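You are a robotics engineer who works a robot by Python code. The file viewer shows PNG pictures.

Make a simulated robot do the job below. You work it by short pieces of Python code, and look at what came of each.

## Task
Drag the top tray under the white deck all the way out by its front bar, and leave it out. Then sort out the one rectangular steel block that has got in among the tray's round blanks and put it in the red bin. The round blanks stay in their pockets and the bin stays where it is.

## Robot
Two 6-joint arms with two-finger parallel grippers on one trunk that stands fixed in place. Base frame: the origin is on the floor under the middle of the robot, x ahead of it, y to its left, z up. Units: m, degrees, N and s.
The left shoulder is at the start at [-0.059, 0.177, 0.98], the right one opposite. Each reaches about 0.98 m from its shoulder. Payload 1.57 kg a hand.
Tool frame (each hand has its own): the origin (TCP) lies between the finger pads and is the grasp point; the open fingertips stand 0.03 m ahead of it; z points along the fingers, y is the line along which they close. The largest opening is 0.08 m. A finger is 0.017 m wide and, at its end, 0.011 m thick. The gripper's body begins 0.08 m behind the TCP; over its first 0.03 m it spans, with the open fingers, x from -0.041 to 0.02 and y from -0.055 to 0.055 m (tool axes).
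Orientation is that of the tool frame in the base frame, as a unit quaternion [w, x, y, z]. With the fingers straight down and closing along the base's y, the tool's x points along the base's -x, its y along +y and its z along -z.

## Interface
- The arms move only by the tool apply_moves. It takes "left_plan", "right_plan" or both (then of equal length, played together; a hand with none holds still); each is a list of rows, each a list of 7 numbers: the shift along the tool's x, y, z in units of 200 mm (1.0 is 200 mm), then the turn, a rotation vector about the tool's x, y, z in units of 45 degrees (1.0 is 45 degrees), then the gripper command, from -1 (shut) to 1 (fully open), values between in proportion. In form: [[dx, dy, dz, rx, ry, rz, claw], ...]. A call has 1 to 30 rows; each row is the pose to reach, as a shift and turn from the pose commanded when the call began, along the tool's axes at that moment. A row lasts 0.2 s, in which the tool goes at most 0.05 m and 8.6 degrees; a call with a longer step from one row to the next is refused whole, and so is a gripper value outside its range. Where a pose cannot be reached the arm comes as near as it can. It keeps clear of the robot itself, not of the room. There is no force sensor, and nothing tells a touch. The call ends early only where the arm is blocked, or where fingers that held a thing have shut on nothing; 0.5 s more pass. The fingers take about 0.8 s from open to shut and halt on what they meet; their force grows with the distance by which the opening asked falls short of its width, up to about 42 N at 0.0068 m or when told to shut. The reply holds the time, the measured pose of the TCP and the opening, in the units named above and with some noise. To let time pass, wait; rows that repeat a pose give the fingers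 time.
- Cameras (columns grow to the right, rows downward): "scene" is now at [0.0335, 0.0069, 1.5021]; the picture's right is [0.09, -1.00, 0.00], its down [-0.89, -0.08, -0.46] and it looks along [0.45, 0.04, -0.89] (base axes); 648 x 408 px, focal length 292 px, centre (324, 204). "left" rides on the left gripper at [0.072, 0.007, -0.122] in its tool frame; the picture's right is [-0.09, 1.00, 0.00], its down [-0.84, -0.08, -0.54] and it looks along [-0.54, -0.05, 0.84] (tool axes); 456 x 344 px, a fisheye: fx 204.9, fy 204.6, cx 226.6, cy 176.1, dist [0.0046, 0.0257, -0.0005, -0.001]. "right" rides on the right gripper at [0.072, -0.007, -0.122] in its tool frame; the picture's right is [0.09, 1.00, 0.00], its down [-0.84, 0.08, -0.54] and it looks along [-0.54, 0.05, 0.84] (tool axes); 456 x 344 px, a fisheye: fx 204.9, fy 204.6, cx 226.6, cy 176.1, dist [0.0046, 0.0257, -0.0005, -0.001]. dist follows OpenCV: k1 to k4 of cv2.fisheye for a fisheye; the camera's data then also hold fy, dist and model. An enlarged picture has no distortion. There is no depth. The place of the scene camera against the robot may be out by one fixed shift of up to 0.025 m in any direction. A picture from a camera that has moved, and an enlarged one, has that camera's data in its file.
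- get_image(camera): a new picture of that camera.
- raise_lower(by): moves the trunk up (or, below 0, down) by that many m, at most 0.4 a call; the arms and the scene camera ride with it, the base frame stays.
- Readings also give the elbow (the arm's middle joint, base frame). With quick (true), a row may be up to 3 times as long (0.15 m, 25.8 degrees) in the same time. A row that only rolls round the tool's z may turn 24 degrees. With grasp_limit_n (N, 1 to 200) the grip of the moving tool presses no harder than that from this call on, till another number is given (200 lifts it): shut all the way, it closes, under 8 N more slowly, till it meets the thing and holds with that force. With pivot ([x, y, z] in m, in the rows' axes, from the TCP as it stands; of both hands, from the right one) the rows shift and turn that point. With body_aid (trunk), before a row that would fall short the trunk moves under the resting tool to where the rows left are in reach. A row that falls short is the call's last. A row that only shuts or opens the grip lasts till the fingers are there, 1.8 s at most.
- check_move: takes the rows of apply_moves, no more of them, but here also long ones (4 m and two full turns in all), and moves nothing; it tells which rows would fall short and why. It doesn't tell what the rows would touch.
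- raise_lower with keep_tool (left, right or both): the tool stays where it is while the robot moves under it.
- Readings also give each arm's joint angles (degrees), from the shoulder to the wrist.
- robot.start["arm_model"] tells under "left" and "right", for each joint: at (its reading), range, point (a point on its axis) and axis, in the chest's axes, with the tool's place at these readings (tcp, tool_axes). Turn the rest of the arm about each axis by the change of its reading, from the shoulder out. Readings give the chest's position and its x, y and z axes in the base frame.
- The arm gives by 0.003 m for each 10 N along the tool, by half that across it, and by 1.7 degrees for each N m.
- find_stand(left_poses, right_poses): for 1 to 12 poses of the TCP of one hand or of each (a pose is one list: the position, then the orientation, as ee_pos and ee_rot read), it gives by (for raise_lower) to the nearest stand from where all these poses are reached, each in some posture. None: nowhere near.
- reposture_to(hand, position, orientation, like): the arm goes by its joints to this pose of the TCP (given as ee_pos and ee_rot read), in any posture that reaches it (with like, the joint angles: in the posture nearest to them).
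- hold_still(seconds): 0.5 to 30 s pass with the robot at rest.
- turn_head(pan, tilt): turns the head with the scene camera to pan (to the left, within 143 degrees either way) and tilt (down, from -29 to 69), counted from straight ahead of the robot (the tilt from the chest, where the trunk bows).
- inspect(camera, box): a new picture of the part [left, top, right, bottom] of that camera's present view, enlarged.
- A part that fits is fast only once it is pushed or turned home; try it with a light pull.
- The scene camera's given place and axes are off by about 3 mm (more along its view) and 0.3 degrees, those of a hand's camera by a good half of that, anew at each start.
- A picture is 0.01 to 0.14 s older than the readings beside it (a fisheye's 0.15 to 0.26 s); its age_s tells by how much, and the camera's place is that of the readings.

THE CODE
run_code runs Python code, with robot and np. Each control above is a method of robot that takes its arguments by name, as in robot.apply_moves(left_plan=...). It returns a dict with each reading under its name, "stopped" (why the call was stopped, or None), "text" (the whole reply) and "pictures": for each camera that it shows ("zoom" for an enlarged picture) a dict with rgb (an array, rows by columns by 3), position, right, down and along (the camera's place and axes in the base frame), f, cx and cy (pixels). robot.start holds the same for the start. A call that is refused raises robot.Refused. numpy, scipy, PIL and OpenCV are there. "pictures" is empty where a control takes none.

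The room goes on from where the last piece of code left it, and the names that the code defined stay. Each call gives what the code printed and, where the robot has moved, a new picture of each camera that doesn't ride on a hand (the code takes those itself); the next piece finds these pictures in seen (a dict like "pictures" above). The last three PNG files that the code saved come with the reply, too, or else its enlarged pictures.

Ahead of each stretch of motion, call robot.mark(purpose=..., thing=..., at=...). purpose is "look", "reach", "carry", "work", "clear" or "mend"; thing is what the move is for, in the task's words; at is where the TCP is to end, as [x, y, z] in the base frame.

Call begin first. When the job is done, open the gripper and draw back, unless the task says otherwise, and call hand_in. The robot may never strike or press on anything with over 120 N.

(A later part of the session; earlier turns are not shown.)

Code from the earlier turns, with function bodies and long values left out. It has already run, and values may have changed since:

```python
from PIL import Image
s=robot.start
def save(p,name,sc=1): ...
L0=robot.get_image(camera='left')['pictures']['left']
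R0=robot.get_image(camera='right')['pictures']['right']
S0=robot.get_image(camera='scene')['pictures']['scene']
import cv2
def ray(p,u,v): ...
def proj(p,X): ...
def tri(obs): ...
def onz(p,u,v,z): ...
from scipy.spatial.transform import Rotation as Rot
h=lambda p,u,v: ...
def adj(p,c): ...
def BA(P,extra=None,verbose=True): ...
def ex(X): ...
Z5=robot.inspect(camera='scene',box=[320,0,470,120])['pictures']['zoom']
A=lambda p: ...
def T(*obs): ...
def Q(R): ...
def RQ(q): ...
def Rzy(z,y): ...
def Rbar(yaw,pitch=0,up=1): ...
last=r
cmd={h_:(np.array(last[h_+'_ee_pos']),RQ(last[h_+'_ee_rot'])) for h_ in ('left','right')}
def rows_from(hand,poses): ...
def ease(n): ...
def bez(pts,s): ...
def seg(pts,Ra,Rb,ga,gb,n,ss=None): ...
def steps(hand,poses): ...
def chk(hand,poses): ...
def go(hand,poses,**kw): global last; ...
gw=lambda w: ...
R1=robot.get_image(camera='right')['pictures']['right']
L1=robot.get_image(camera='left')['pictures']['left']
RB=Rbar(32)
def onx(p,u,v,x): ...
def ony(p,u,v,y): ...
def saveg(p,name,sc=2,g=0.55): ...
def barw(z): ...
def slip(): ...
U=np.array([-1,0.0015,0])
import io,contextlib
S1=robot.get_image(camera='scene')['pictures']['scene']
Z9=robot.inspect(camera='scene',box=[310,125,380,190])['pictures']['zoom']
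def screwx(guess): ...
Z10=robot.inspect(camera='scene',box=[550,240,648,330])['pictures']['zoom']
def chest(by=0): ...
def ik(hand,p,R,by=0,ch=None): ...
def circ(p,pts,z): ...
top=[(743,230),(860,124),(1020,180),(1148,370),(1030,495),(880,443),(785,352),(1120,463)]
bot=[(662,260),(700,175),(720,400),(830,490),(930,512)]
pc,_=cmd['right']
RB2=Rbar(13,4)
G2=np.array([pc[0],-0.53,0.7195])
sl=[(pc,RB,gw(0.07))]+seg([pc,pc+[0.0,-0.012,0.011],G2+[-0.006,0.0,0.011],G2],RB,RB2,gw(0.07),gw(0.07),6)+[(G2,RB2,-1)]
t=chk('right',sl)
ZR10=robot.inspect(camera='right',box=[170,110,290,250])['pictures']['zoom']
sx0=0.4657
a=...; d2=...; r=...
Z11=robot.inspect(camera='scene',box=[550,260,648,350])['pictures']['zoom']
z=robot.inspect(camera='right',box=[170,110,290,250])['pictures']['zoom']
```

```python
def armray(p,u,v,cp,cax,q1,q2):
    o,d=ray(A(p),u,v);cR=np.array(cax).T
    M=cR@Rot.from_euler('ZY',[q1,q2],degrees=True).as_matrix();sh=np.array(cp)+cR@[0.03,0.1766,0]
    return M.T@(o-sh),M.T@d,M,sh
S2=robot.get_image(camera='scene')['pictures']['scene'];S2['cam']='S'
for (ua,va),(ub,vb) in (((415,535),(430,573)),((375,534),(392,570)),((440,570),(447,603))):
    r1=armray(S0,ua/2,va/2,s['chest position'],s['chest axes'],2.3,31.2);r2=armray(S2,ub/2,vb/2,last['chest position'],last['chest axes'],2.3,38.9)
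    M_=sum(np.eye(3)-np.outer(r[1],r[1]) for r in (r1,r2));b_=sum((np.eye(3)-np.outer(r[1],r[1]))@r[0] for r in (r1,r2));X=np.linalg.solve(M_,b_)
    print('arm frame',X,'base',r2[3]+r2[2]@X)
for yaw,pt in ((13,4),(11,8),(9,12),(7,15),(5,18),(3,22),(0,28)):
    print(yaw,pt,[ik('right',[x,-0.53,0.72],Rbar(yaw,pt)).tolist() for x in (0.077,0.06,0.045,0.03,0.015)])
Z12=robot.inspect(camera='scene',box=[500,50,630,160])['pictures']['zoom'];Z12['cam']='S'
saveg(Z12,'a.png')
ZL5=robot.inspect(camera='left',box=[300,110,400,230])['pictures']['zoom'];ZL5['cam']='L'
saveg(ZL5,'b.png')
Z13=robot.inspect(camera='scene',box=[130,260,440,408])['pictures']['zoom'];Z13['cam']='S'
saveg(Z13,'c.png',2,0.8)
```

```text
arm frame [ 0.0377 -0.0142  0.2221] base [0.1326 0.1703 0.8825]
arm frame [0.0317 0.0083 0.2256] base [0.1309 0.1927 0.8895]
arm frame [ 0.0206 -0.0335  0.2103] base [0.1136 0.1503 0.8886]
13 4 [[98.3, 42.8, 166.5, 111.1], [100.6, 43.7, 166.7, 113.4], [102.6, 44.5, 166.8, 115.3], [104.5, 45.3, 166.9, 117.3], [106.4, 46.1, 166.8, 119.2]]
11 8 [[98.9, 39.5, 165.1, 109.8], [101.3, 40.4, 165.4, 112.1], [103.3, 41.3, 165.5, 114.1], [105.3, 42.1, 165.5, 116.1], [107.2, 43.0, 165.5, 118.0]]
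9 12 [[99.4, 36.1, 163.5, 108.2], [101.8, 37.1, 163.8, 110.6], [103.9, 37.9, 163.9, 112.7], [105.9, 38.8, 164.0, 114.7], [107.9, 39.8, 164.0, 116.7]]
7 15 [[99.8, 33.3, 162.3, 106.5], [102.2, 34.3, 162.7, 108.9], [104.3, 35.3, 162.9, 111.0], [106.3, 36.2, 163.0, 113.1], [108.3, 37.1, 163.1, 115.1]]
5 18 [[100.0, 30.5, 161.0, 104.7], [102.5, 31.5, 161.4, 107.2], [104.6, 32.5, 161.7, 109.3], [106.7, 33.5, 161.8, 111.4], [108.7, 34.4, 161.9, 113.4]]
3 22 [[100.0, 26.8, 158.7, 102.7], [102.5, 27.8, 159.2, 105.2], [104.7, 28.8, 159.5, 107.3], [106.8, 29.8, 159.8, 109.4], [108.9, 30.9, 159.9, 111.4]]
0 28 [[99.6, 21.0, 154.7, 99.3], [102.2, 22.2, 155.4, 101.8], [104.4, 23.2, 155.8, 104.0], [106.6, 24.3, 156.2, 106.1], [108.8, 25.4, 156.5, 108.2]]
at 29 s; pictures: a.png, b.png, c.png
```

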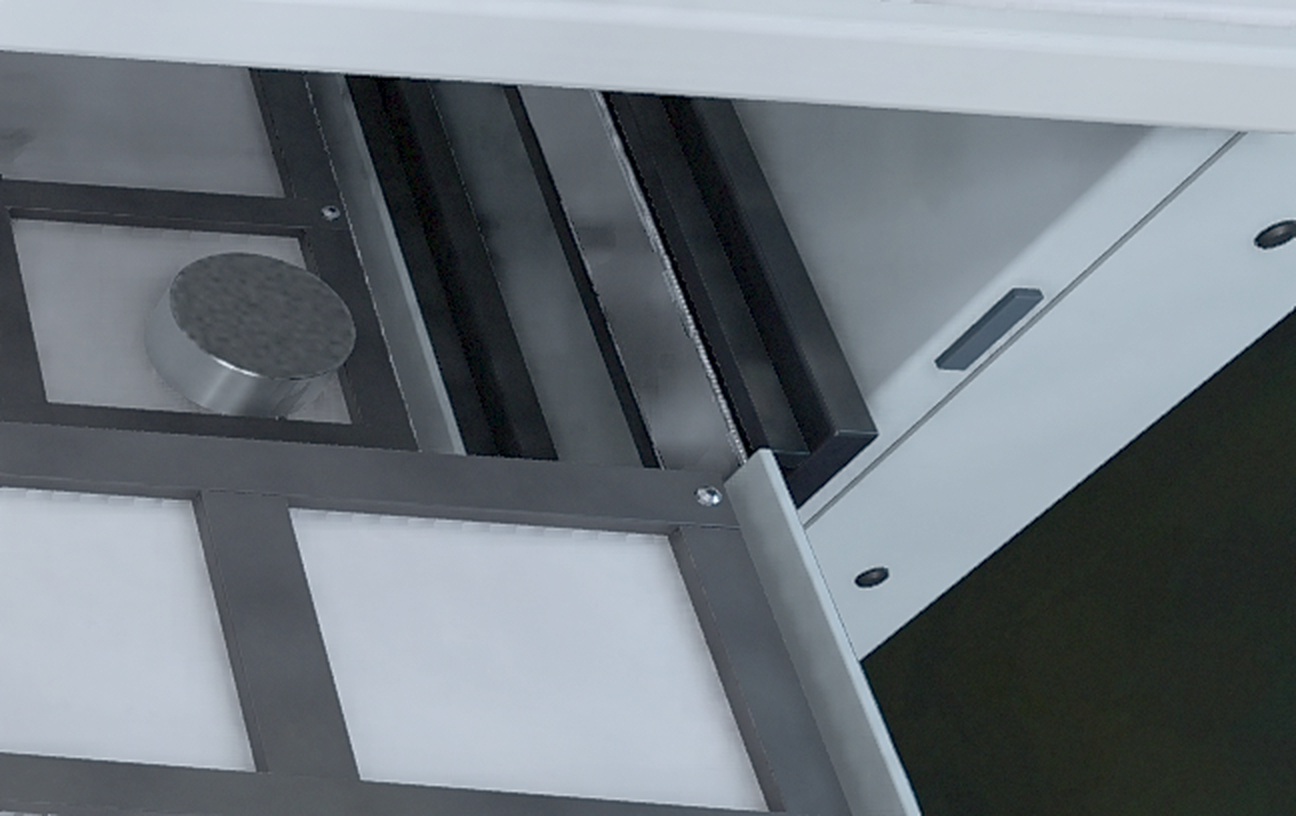

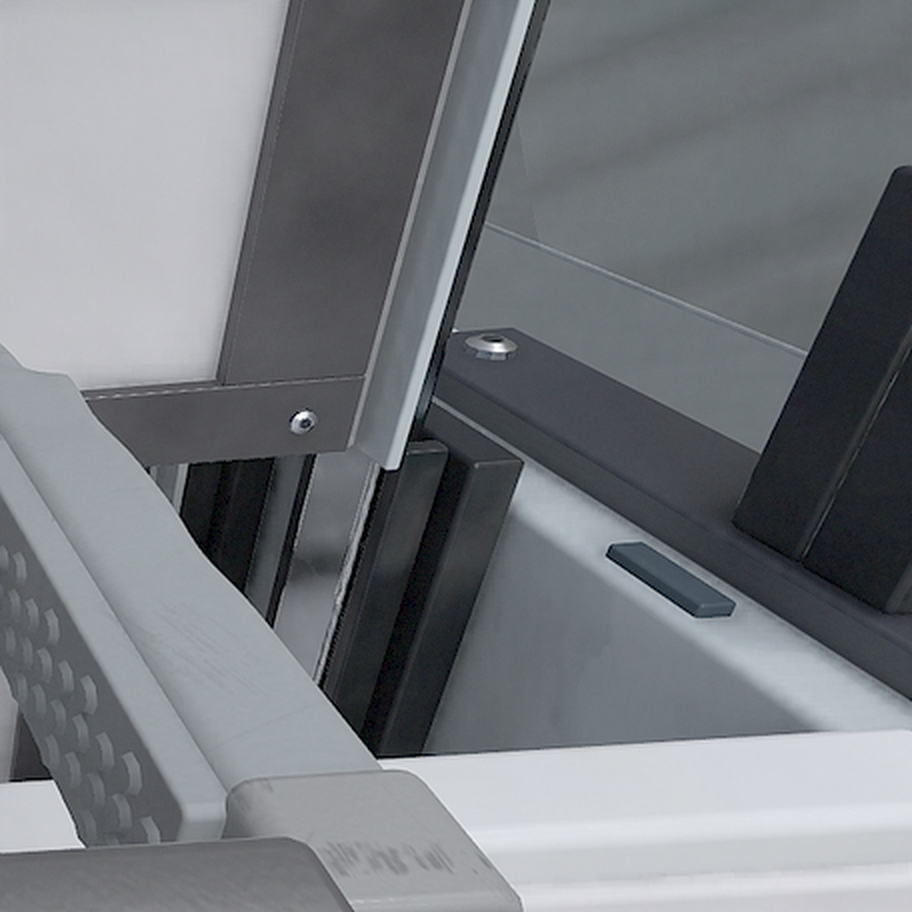

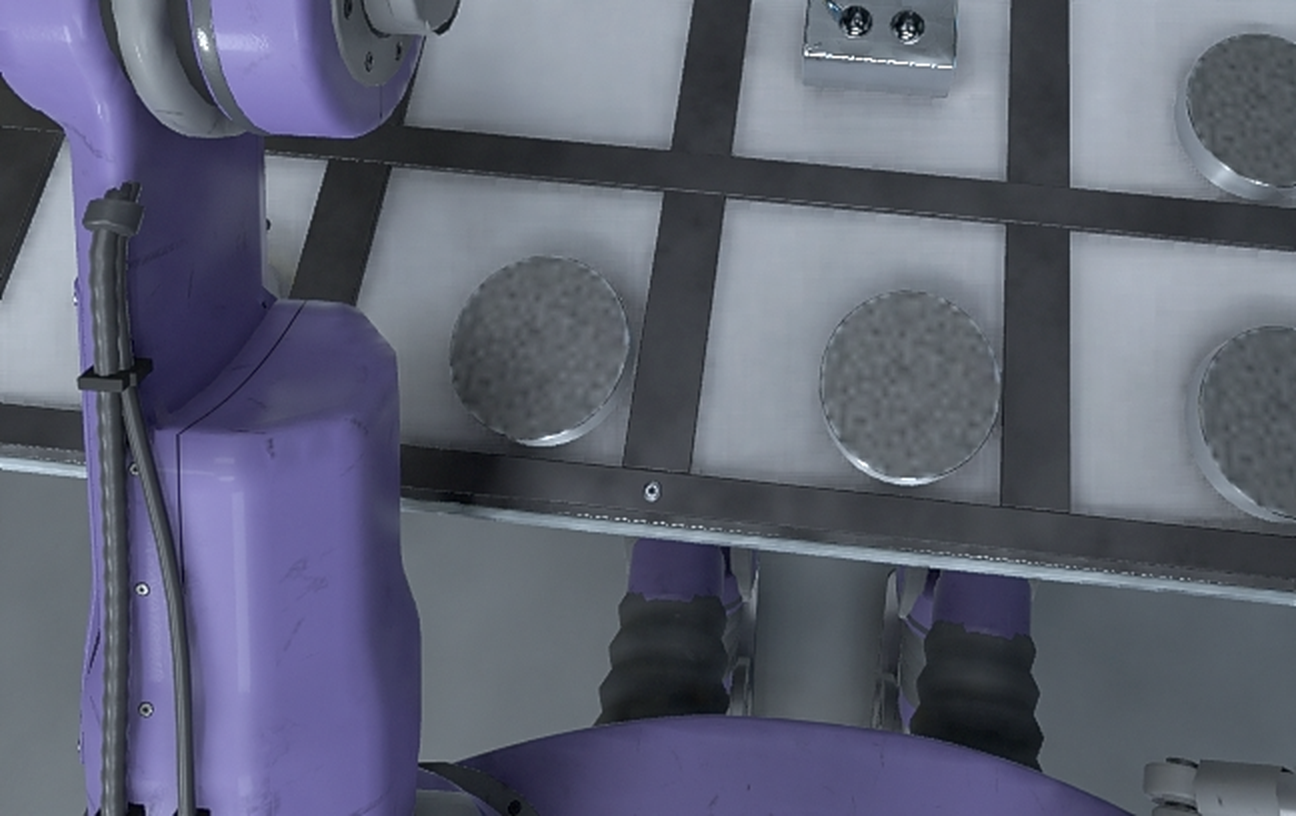

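```python
pc,Rc=cmd['right']
way=[(0.016,Rbar(8.5,10)),(0.032,Rbar(6,14)),(0.048,Rbar(3.5,17.5))]
t=chk('right',[(pc+d*U,R,-1) for d,R in way]);print(t);assert t.startswith('every')
def screwx(guess):
    z=robot.inspect(camera='scene',box=[265,150,365,250])['pictures']['zoom'];z['cam']='S';a=A(z)
    u,v=proj(a,[guess,0.083,0.7385]).astype(int);g=np.asarray(z['rgb']).astype(float).mean(2)
    v0=max(v-45,0);w=g[v0:v+45,u-9:u+10];w=cv2.GaussianBlur(w,(0,0),2.5)
    m=np.clip(w-(np.median(w)+w.max())/2,0,None);yy,xx=np.mgrid[:w.shape[0],:w.shape[1]]
    return onz(a,u-9+(m*xx).sum()/m.sum(),v0+(m*yy).sum()/m.sum(),0.7385)
sx1=screwx(0.367)[0];print(sx1)
robot.mark(purpose='work',thing='top tray, by its front bar',at=(pc+0.016*U).tolist())
for d,R in way[:2]:
    a,Ra=cmd['right'];b=pc+d*U
    with contextlib.redirect_stdout(io.StringIO()):
        r=go('right',seg([a,b],Ra,R,-1,-1,3,[0.35,0.7,1.0]),grasp_limit_n=20)
    lag=r['right_ee_pos'][0]-b[0]; sx=screwx(sx1-d+0.007)
    print(d,r['clock'],r['stopped'],r['right_ee_pos'],r['right_width'],'lag',round(lag,4),'tray moved',round(sx1-sx[0],4))
    if r['stopped'] or lag>0.006 or d-(sx1-sx[0])>0.006: break
print(r['text'])
z=robot.inspect(camera='right',box=[170,110,290,250])['pictures']['zoom']
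save(z,'b.png',1)
save(robot.get_image(camera='scene')['pictures']['scene'],'c.png',2)
```

```text
every row is in reach
0.3671127436082729
0.016 29.9 None [0.0626, -0.5268, 0.7211] 0.0437 lag 0.0016 tray moved 0.0144
0.032 31.3 None [0.0505, -0.5259, 0.722] 0.045 lag 0.0055 tray moved 0.0243
clock: 31.3
left_ee_pos: [0.5477, 0.198, 0.9266]
left_ee_rot: [-0.031, 0.0, 1.0, -0.001]
left_width: 0.0804
left_joint angles: [2.3, 38.9, 0.0, 41.2, 0.4, 80.0, -2.3]
left_elbow: [0.2064, 0.1827, 0.9828]
right_ee_pos: [0.0505, -0.5259, 0.722]
right_ee_rot: [0.416, 0.518, 0.584, 0.467]
right_width: 0.045
right_joint angles: [103.8, 36.4, 0.0, 164.7, 90.9, 110.4, -1.3]
right_elbow: [-0.0496, -0.3731, 1.0568]
right joints allow a turn about the tool's z of: [170.0, -170.0]
trunk travel left (down, up): [-0.063, 0.264]
chest position: [-0.0939, 0.0004, 0.7835]
chest axes: [[0.9724, -0.0003, -0.2333], [0.0, 1.0, -0.0015], [0.2333, 0.0015, 0.9724]]
head pan, tilt: [5.3, 62.9]
at 31 s; pictures: scene, b.png, c.png
```

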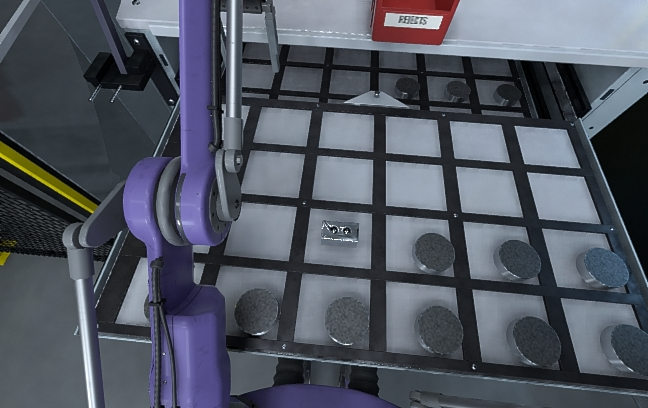

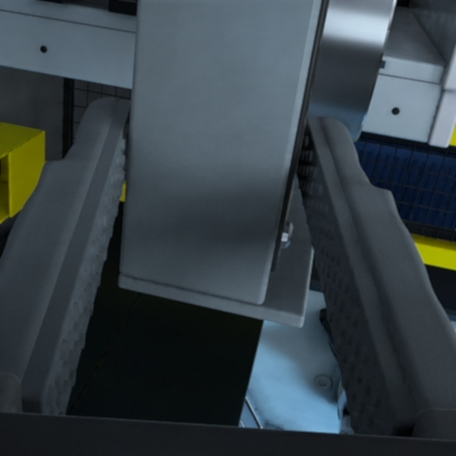

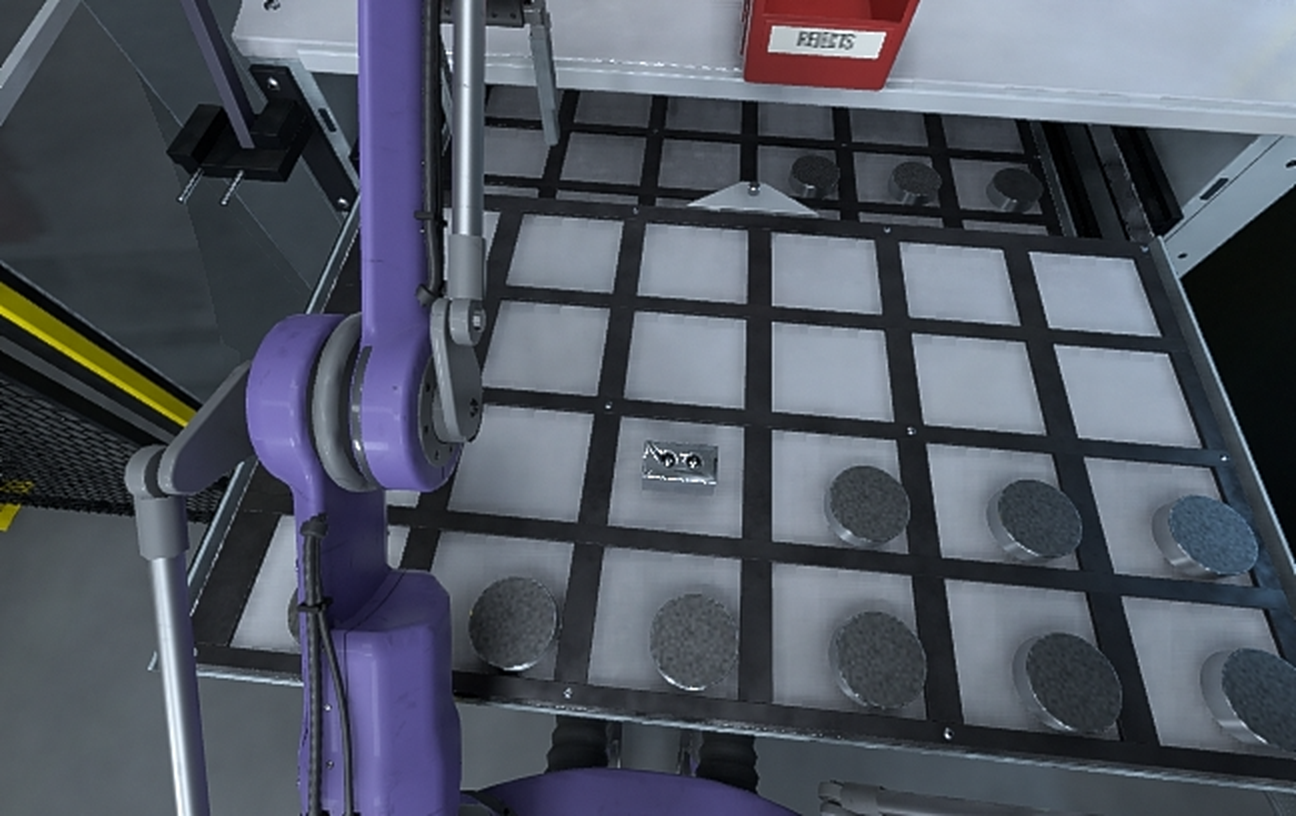

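```python
Z14=robot.inspect(camera='scene',box=[295,195,385,260])['pictures']['zoom'];Z14['cam']='S'
save(Z14,'a.png',2)
print('bin back top',onz(A(Z5),462/2,67/2,1.0225),onz(A(Z5),833/2,88/2,1.0225))
print('bin back floor',onz(A(Z5),455/2,352/2,0.897),onz(A(Z5),738/2,370/2,0.897))
print('block bottom front',onz(A(Z9),438/2,574/2,0.731),onz(A(Z9),827/2,605/2,0.731))
for z_ in (0.765,0.77,0.775): print(z_,[onz(A(Z9),u/2,v/2,z_)[:2] for u,v in ((442,451),(851,488),(859,309),(460,278))])
print(screwx(0.343))
```

```text
bin back top [ 0.8756 -0.0255  1.0225] [ 0.8761 -0.1733  1.0225]
bin back floor [ 0.8786 -0.0394  0.897 ] [ 0.8787 -0.1682  0.897 ]
block bottom front [0.4331 0.0393 0.731 ] [ 0.4332 -0.0306  0.731 ]
0.765 [array([0.4357, 0.0394]), array([ 0.4348, -0.0309]), array([ 0.473 , -0.0309]), array([0.473 , 0.0395])]
0.77 [array([0.4321, 0.0392]), array([ 0.4312, -0.0304]), array([ 0.4691, -0.0304]), array([0.4691, 0.0393])]
0.775 [array([0.4285, 0.039 ]), array([ 0.4276, -0.0299]), array([ 0.4651, -0.03  ]), array([0.4651, 0.039 ])]
[0.3428 0.0835 0.7385]
at 31 s; pictures: a.png
```

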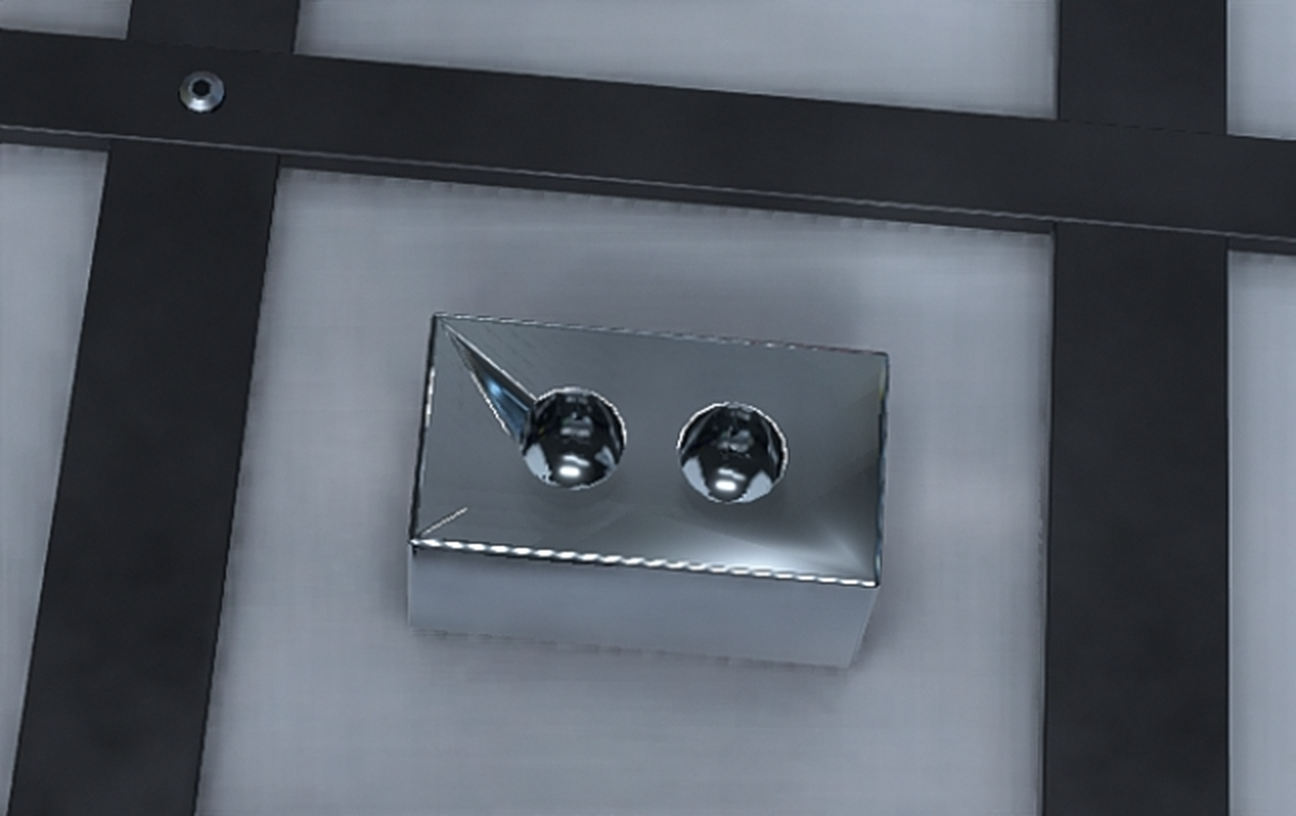

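```python
cs=np.array([onz(A(Z14),u/2,v/2,0.7685) for u,v in ((409,543),(880,587),(889,352),(434,312))]);print(cs,cs.mean(0))
print(onz(A(Z14),407/2,625/2,0.731),onz(A(Z14),849/2,667/2,0.731))
BC=cs.mean(0)
pc,Rc=cmd['right']
Rend=Rbar(-8,22);pend=np.array([-0.03,-0.57,0.76])
rel=[(pc,Rc,1)]+seg([pc,pc+[-0.045,-0.004,0.012],pend],Rc,Rend,1,1,6)
print(steps('right',rel),chk('right',rel));print([ik('right',p,R).tolist() for p,R,g in rel])
tl=np.radians(30)
RG=Rzy([0,-np.sin(tl),-np.cos(tl)],[1,0,0]);print(RG)
RP=Rzy([np.sin(tl),0,-np.cos(tl)],[0,1,0]);print(RP)
GB=np.array([BC[0],BC[1]+0.007,0.766])
print(ik('left',GB,RG),ik('left',GB-0.08*RG[:,2],RG))
for by in (0.2,0.25):
    print(by,ik('left',GB+[0,0,0.03+by],RG,by),[ik('left',p,RP,by).tolist() for p in ([0.58,-0.09,1.04],[0.65,-0.099,1.035],[0.705,-0.099,1.03],[0.72,-0.099,0.99],[0.735,-0.099,0.935])])
print(robot.find_stand(left_poses=[p+Q(RP) for p in ([0.58,-0.09,1.04],[0.65,-0.099,1.035],[0.705,-0.099,1.03],[0.72,-0.099,0.99],[0.735,-0.099,0.935])])['by'])
```

```text
[[ 0.2575  0.0394  0.7685]
 [ 0.2573 -0.0306  0.7685]
 [ 0.2953 -0.0305  0.7685]
 [ 0.2952  0.0393  0.7685]] [0.2763 0.0044 0.7685]
[0.2577 0.0399 0.731 ] [ 0.2575 -0.0299  0.731 ]
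(np.float64(0.019629685580628293), np.float64(3.2826088837525744)) every row is in reach
[[104.5, 35.9, 164.2, 110.3], [106.3, 35.0, 163.6, 110.5], [108.8, 33.5, 162.3, 110.6], [111.3, 31.7, 160.0, 110.4], [113.4, 29.8, 157.2, 109.7], [114.9, 28.2, 154.2, 108.8], [115.7, 27.1, 152.0, 108.0]]
[[ 0.     1.     0.   ]
 [ 0.866  0.    -0.5  ]
 [-0.5    0.    -0.866]]
[[-0.866  0.     0.5  ]
 [ 0.     1.     0.   ]
 [-0.5    0.    -0.866]]
[-10.7 -19.  102.7  73.1] [ -3.2 -24.1  88.4  76.8]
0.2 [-10.5 -17.9 102.9  77.3] [[-28.9, 23.2, 87.6, 56.8], [-26.5, 37.1, 79.0, 56.0], [nan, nan, nan, nan], [-23.7, 60.2, 65.8, 55.1], [-22.9, 62.4, 73.6, 54.8]]
0.25 [-10.4 -17.  104.6  78.4] [[-28.3, 25.5, 97.6, 57.6], [-26.0, 38.0, 89.7, 56.8], [-24.0, 51.0, 79.4, 56.2], [-23.3, 55.3, 82.4, 56.0], [-22.6, 61.1, 86.7, 55.8]]
None
at 31 s; pictures: scene
```

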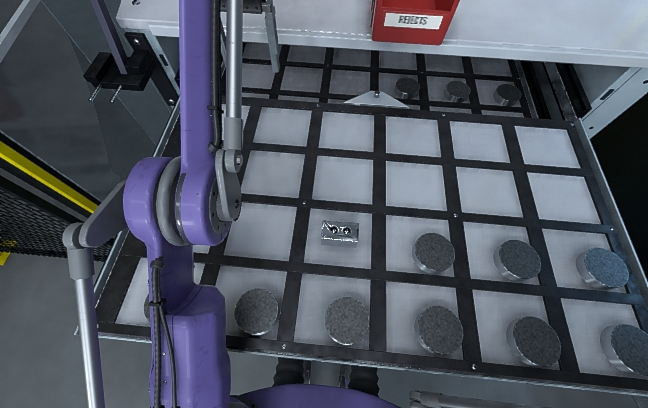

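```python
robot.mark(purpose='clear',thing='front bar of the top tray',at=pend.tolist())
go('right',rel)
print(screwx(0.343))
p0,Rl=np.array(last['left_ee_pos']),RQ(last['left_ee_rot']);print(cmd['left'][0],p0)
PG=GB+[0,0.018,0.065]
pathL=seg([cmd['left'][0],[0.36,0.10,0.92],PG+[0,0.012,0.04],PG],cmd['left'][1],RG,1,gw(0.066),15)
print(steps('left',pathL),chk('left',pathL+[(GB,RG,gw(0.066))]))
save(robot.get_image(camera='right')['pictures']['right'],'a.png',2)
```

```text
stopped None
clock: 33.6
left_ee_pos: [0.5473, 0.199, 0.9264]
left_ee_rot: [-0.029, 0.0, 1.0, 0.0]
left_width: 0.0804
left_joint angles: [2.3, 38.9, 0.0, 41.2, 0.4, 80.0, -2.3]
left_elbow: [0.2064, 0.1827, 0.9828]
right_ee_pos: [-0.0304, -0.5704, 0.7595]
right_ee_rot: [0.42, 0.626, 0.545, 0.366]
right_width: 0.0799
right_joint angles: [115.9, 27.2, 0.0, 152.1, 80.6, 108.2, -1.1]
right_elbow: [-0.0623, -0.3165, 1.0867]
right joints allow a turn about the tool's z of: [170.0, -170.0]
trunk travel left (down, up): [-0.063, 0.264]
chest position: [-0.0961, -0.0008, 0.7838]
chest axes: [[0.9727, 0.0, -0.2322], [0.0, 1.0, 0.0001], [0.2322, -0.0001, 0.9727]]
head pan, tilt: [5.3, 62.9]
err [-0.0004 -0.0004 -0.0005] [0.0606 0.2551 0.1028]
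[0.343  0.0835 0.7385]
[0.5443 0.1978 0.9274] [0.5473 0.199  0.9264]
(np.float64(0.03529141697161043), np.float64(7.894772708887696)) every row is in reach
at 34 s; pictures: scene, a.png
```

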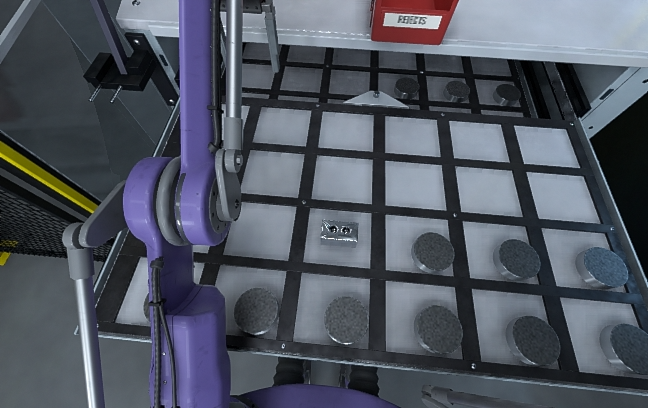

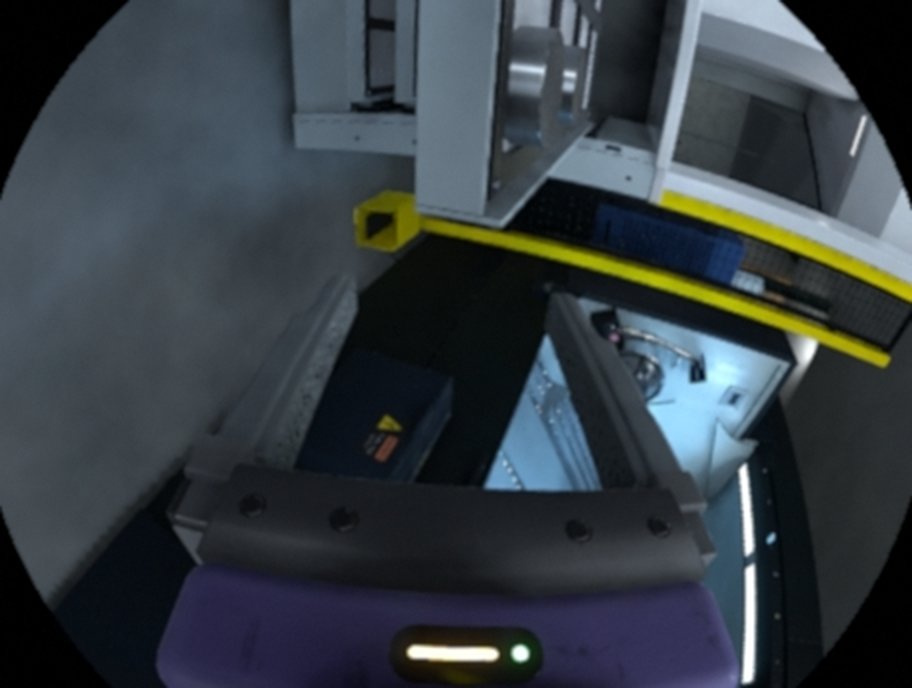

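```python
robot.mark(purpose='reach',thing='rectangular steel block',at=GB.tolist())
go('left',pathL)
L2=robot.get_image(camera='left')['pictures']['left'];L2['cam']='L'
ZL6=robot.inspect(camera='left',box=[150,50,310,210])['pictures']['zoom'];ZL6['cam']='L'
def overlay(p,pts,name,sc=2):
    im=cv2.resize(np.asarray(p['rgb']).astype(np.uint8),None,fx=sc,fy=sc,interpolation=cv2.INTER_CUBIC)
    for X in pts:
        u,v=proj(A(p),X)*sc;cv2.circle(im,(int(round(u)),int(round(v))),4,(255,255,0),1)
    Image.fromarray(im).save(name)
pts=list(cs)+[c-[0,0,0.0375] for c in cs]
save(L2,'a.png',2);overlay(ZL6,pts,'b.png')
```

```text
stopped None
clock: 37.1
left_ee_pos: [0.2778, 0.0317, 0.8314]
left_ee_rot: [0.184, 0.684, 0.681, -0.184]
left_width: 0.0673
left_joint angles: [-7.4, -23.3, 0.0, 89.4, 29.4, 74.7, -90.5]
left_elbow: [-0.1231, 0.195, 1.1145]
right_ee_pos: [-0.03, -0.5705, 0.7593]
right_ee_rot: [0.421, 0.627, 0.544, 0.366]
right_width: 0.0799
right_joint angles: [115.8, 27.3, 0.0, 152.2, 80.6, 108.1, -1.1]
right_elbow: [-0.0623, -0.3165, 1.0867]
left joints allow a turn about the tool's z of: [80.0, -260.0]
trunk travel left (down, up): [-0.063, 0.264]
chest position: [-0.0962, -0.0007, 0.7838]
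chest axes: [[0.9727, 0.0, -0.2321], [0.0, 1.0, 0.0], [0.2321, 0.0, 0.9727]]
head pan, tilt: [5.3, 62.9]
err [0.0015 0.0023 0.0004] [-0.1761 -0.0629 -0.2349]
at 37 s; pictures: scene, a.png, b.png
```

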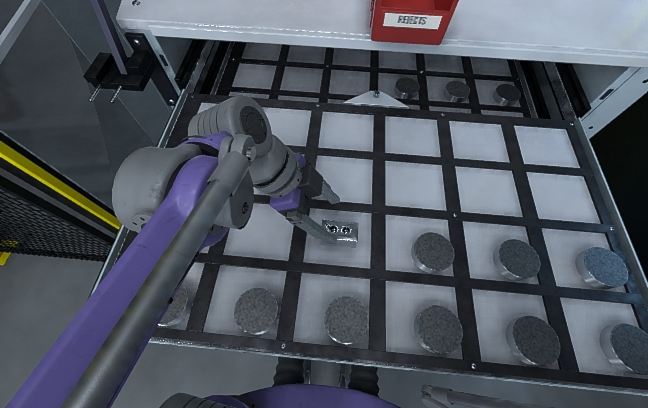

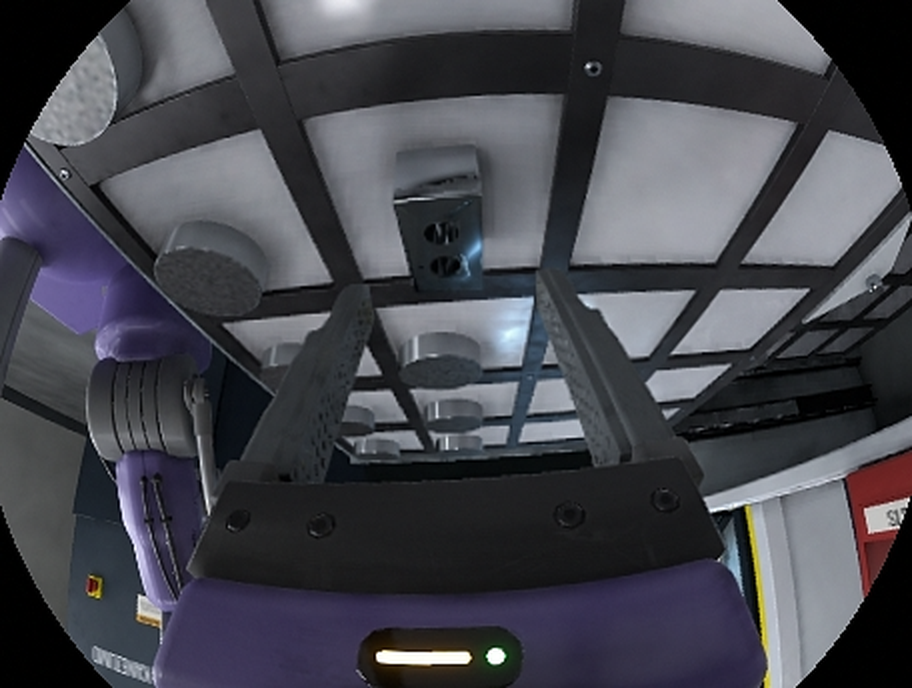

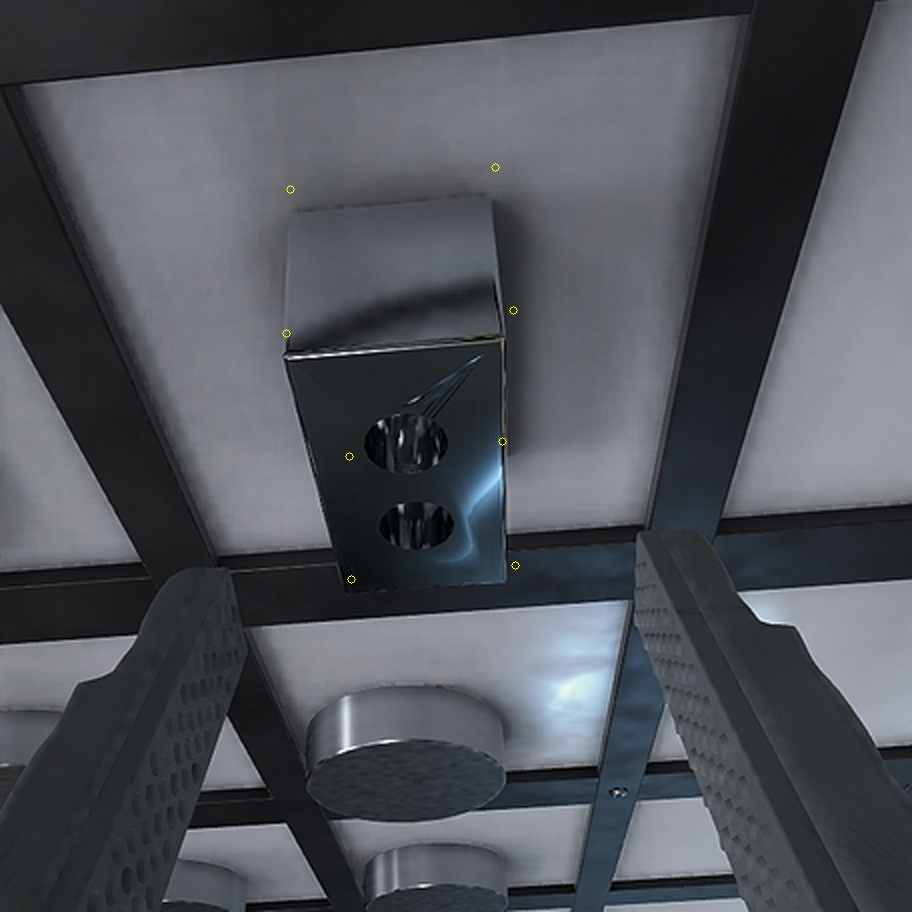

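```python
rr=robot.inspect(camera='left',box=[150,50,310,210]);ZL7=rr['pictures']['zoom'];ZL7['cam']='L'
print(ZL6['position'],ZL7['position'],rr.get('left_ee_pos'))
for p in (A(ZL6),ZL6):
    c2=np.array([onz(p,u/2,v/2,0.7685) for u,v in ((283,356),(344,594),(507,581),(503,336))]);print(c2,c2.mean(0))
    print(onz(p,290/2,212/2,0.731),onz(p,491/2,195/2,0.731))
overlay(ZL7,pts,'b.png')
```

```text
[0.2847 0.153  0.9007] [0.2847 0.153  0.9007] None
[[ 0.2559  0.0347  0.7685]
 [ 0.2548 -0.0361  0.7685]
 [ 0.2933 -0.0366  0.7685]
 [ 0.2935  0.0343  0.7685]] [ 0.2744 -0.0009  0.7685]
[0.2565 0.0349 0.731 ] [0.2943 0.034  0.731 ]
[[ 0.2559  0.0377  0.7685]
 [ 0.2547 -0.0323  0.7685]
 [ 0.2929 -0.0329  0.7685]
 [ 0.2932  0.0373  0.7685]] [0.2742 0.0024 0.7685]
[0.2564 0.0379 0.731 ] [0.294  0.0369 0.731 ]
at 37 s; pictures: b.png
```

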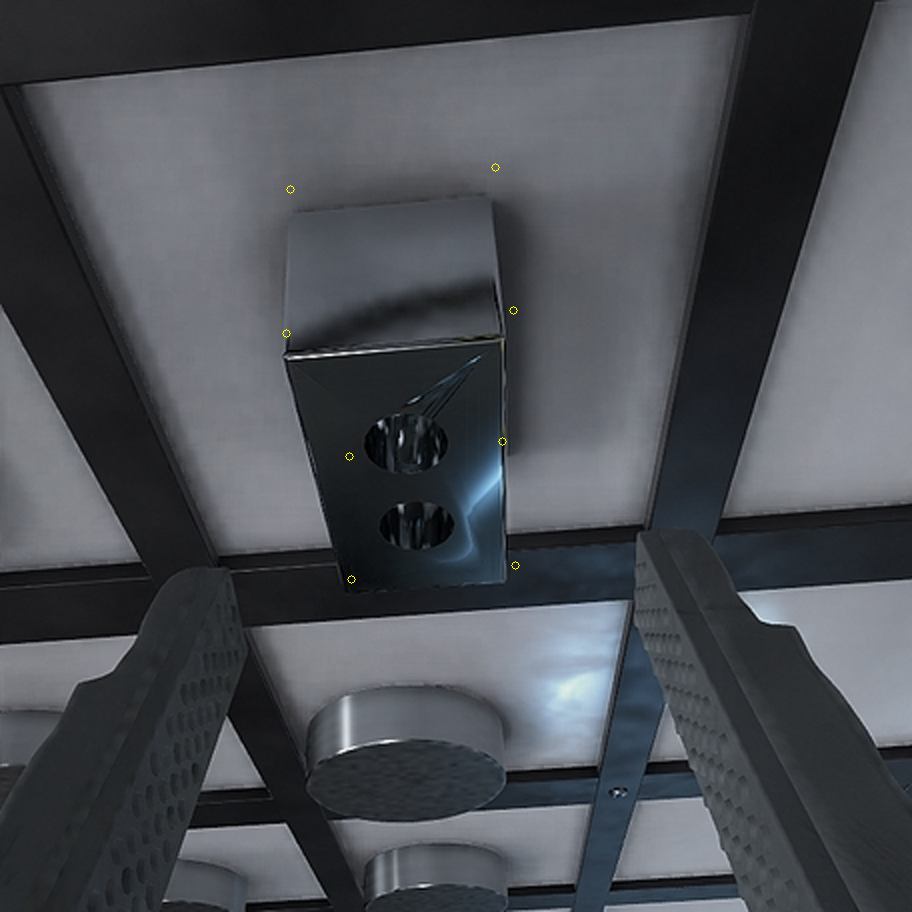

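```python
GB=np.array([0.2735,0.007,0.766])
p0,_=cmd['left']
robot.mark(purpose='reach',thing='rectangular steel block',at=GB.tolist())
r=go('left',seg([p0,GB],RG,RG,gw(0.066),gw(0.066),5)+[(GB,RG,-1)])
Pgrasp=np.array(r['left_ee_pos'])
ZL8=robot.inspect(camera='left',box=[160,100,300,250])['pictures']['zoom'];ZL8['cam']='L'
save(ZL8,'a.png',2)
if r['stopped'] is None and 0.033<r['left_width']<0.041:
    robot.mark(purpose='carry',thing='rectangular steel block',at=[0.735,-0.099,0.936])
    go('left',seg([GB,GB+[0.01,0,0.04]],RG,RG,-1,-1,3))
    ZL9=robot.inspect(camera='left',box=[160,100,300,250])['pictures']['zoom'];ZL9['cam']='L'
    save(ZL9,'b.png',2)
```

```text
stopped None
clock: 39.4
left_ee_pos: [0.276, 0.0069, 0.7649]
left_ee_rot: [0.185, 0.683, 0.683, -0.184]
left_width: 0.0373
left_joint angles: [-11.5, -19.2, 0.0, 102.8, 28.3, 72.7, -86.6]
left_elbow: [-0.0976, 0.1987, 1.1175]
right_ee_pos: [-0.0299, -0.5706, 0.7592]
right_ee_rot: [0.421, 0.627, 0.544, 0.366]
right_width: 0.0799
right_joint angles: [115.8, 27.3, 0.0, 152.2, 80.6, 108.1, -1.1]
right_elbow: [-0.0623, -0.3165, 1.0867]
left joints allow a turn about the tool's z of: [80.0, -250.0]
trunk travel left (down, up): [-0.063, 0.264]
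chest position: [-0.0961, -0.0007, 0.7838]
chest axes: [[0.9727, 0.0, -0.2323], [0.0, 1.0, 0.0], [0.2323, 0.0, 0.9727]]
head pan, tilt: [5.3, 62.9]
err [ 0.0025 -0.0001 -0.0011] [-0.2332 -0.0782  0.021 ]
stopped None
clock: 40.5
left_ee_pos: [0.2845, 0.0079, 0.806]
left_ee_rot: [0.185, 0.683, 0.683, -0.183]
left_width: 0.0373
left_joint angles: [-11.3, -20.4, 0.0, 94.7, 28.3, 72.8, -86.8]
left_elbow: [-0.1035, 0.2013, 1.1159]
right_ee_pos: [-0.0313, -0.569, 0.7582]
right_ee_rot: [0.421, 0.627, 0.544, 0.366]
right_width: 0.0799
right_joint angles: [115.8, 27.3, 0.0, 152.2, 80.6, 108.1, -1.1]
right_elbow: [-0.0623, -0.3165, 1.0867]
left joints allow a turn about the tool's z of: [80.0, -250.0]
trunk travel left (down, up): [-0.063, 0.264]
chest position: [-0.0959, -0.0007, 0.7838]
chest axes: [[0.9726, 0.0, -0.2325], [0.0, 1.0, 0.0], [0.2325, 0.0, 0.9726]]
head pan, tilt: [5.3, 62.9]
err [0.001  0.0009 0.    ] [-0.155  -0.1565  0.0419]
at 40 s; pictures: scene, a.png, b.png
```

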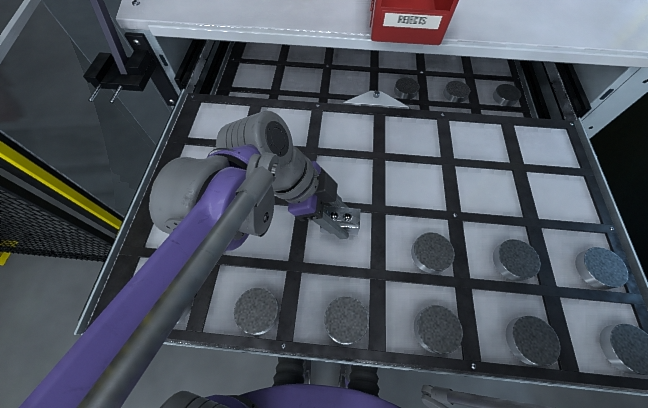

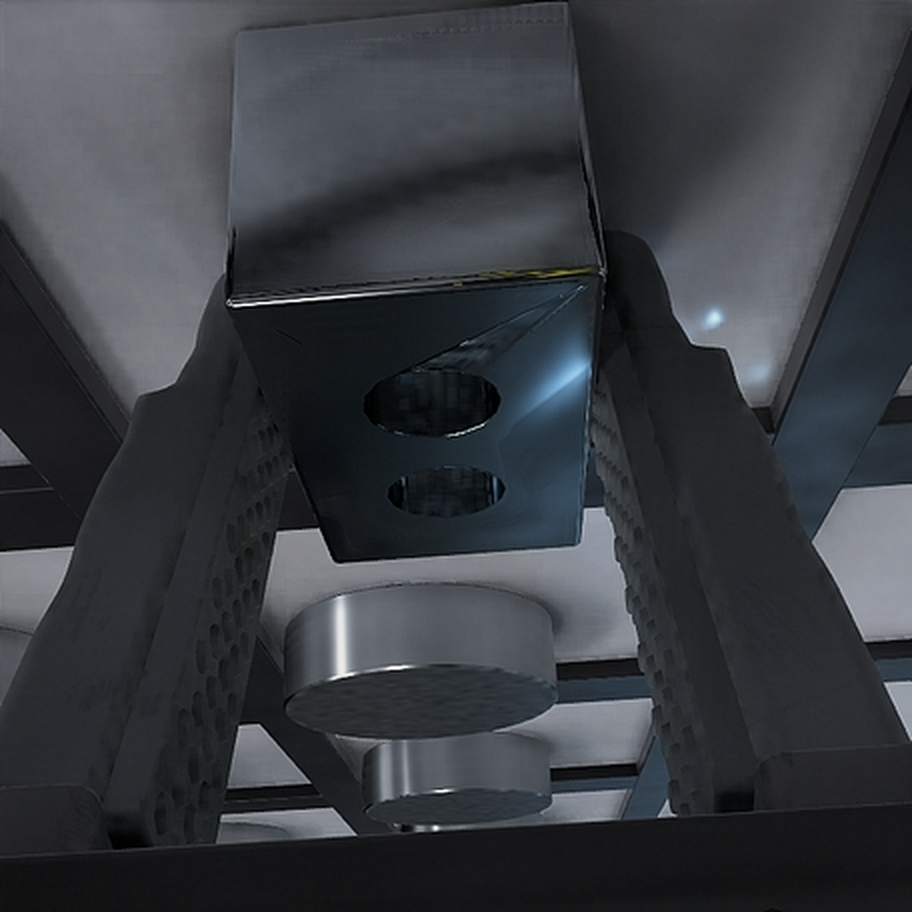

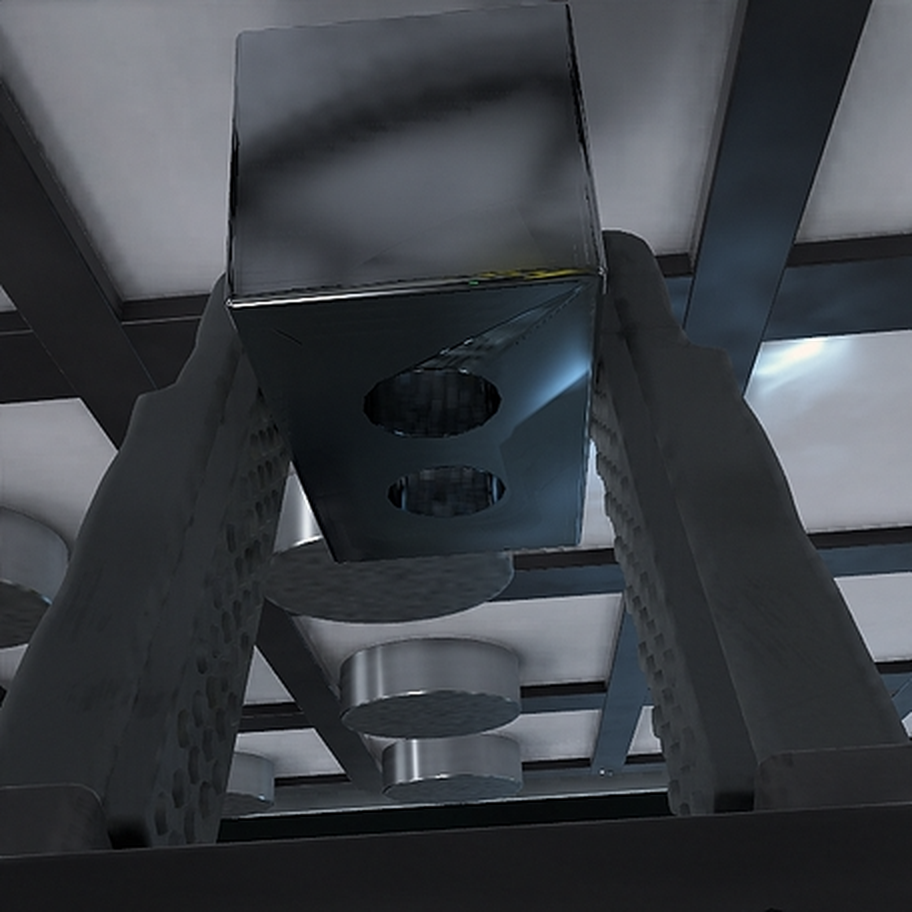

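```python
def crop(p,box,sc):
    im=Image.fromarray((255*(np.asarray(p['rgb'])/255.)**0.7).astype(np.uint8)).crop(box);return im.resize((im.width*sc,im.height*sc),Image.LANCZOS)
W=Image.new('RGB',(1280,960))
W.paste(crop(L0,(90,0,250,30),8),(0,0));W.paste(crop(R0,(230,0,390,30),8),(0,240));W.paste(crop(L1,(90,0,250,30),8),(0,480));W.paste(crop(R1,(230,0,390,30),8),(0,720));W.save('a.png')
W=Image.new('RGB',(1300,550));W.paste(crop(S0,(265,285,395,395),5),(0,0));W.paste(crop(S1,(265,285,395,395),5),(650,0));W.save('b.png')
L3=robot.get_image(camera='left')['pictures']['left'];L3['cam']='L'
saveg(L3,'c.png',2,0.7)
```

```text
at 40 s; pictures: a.png, b.png, c.png
```

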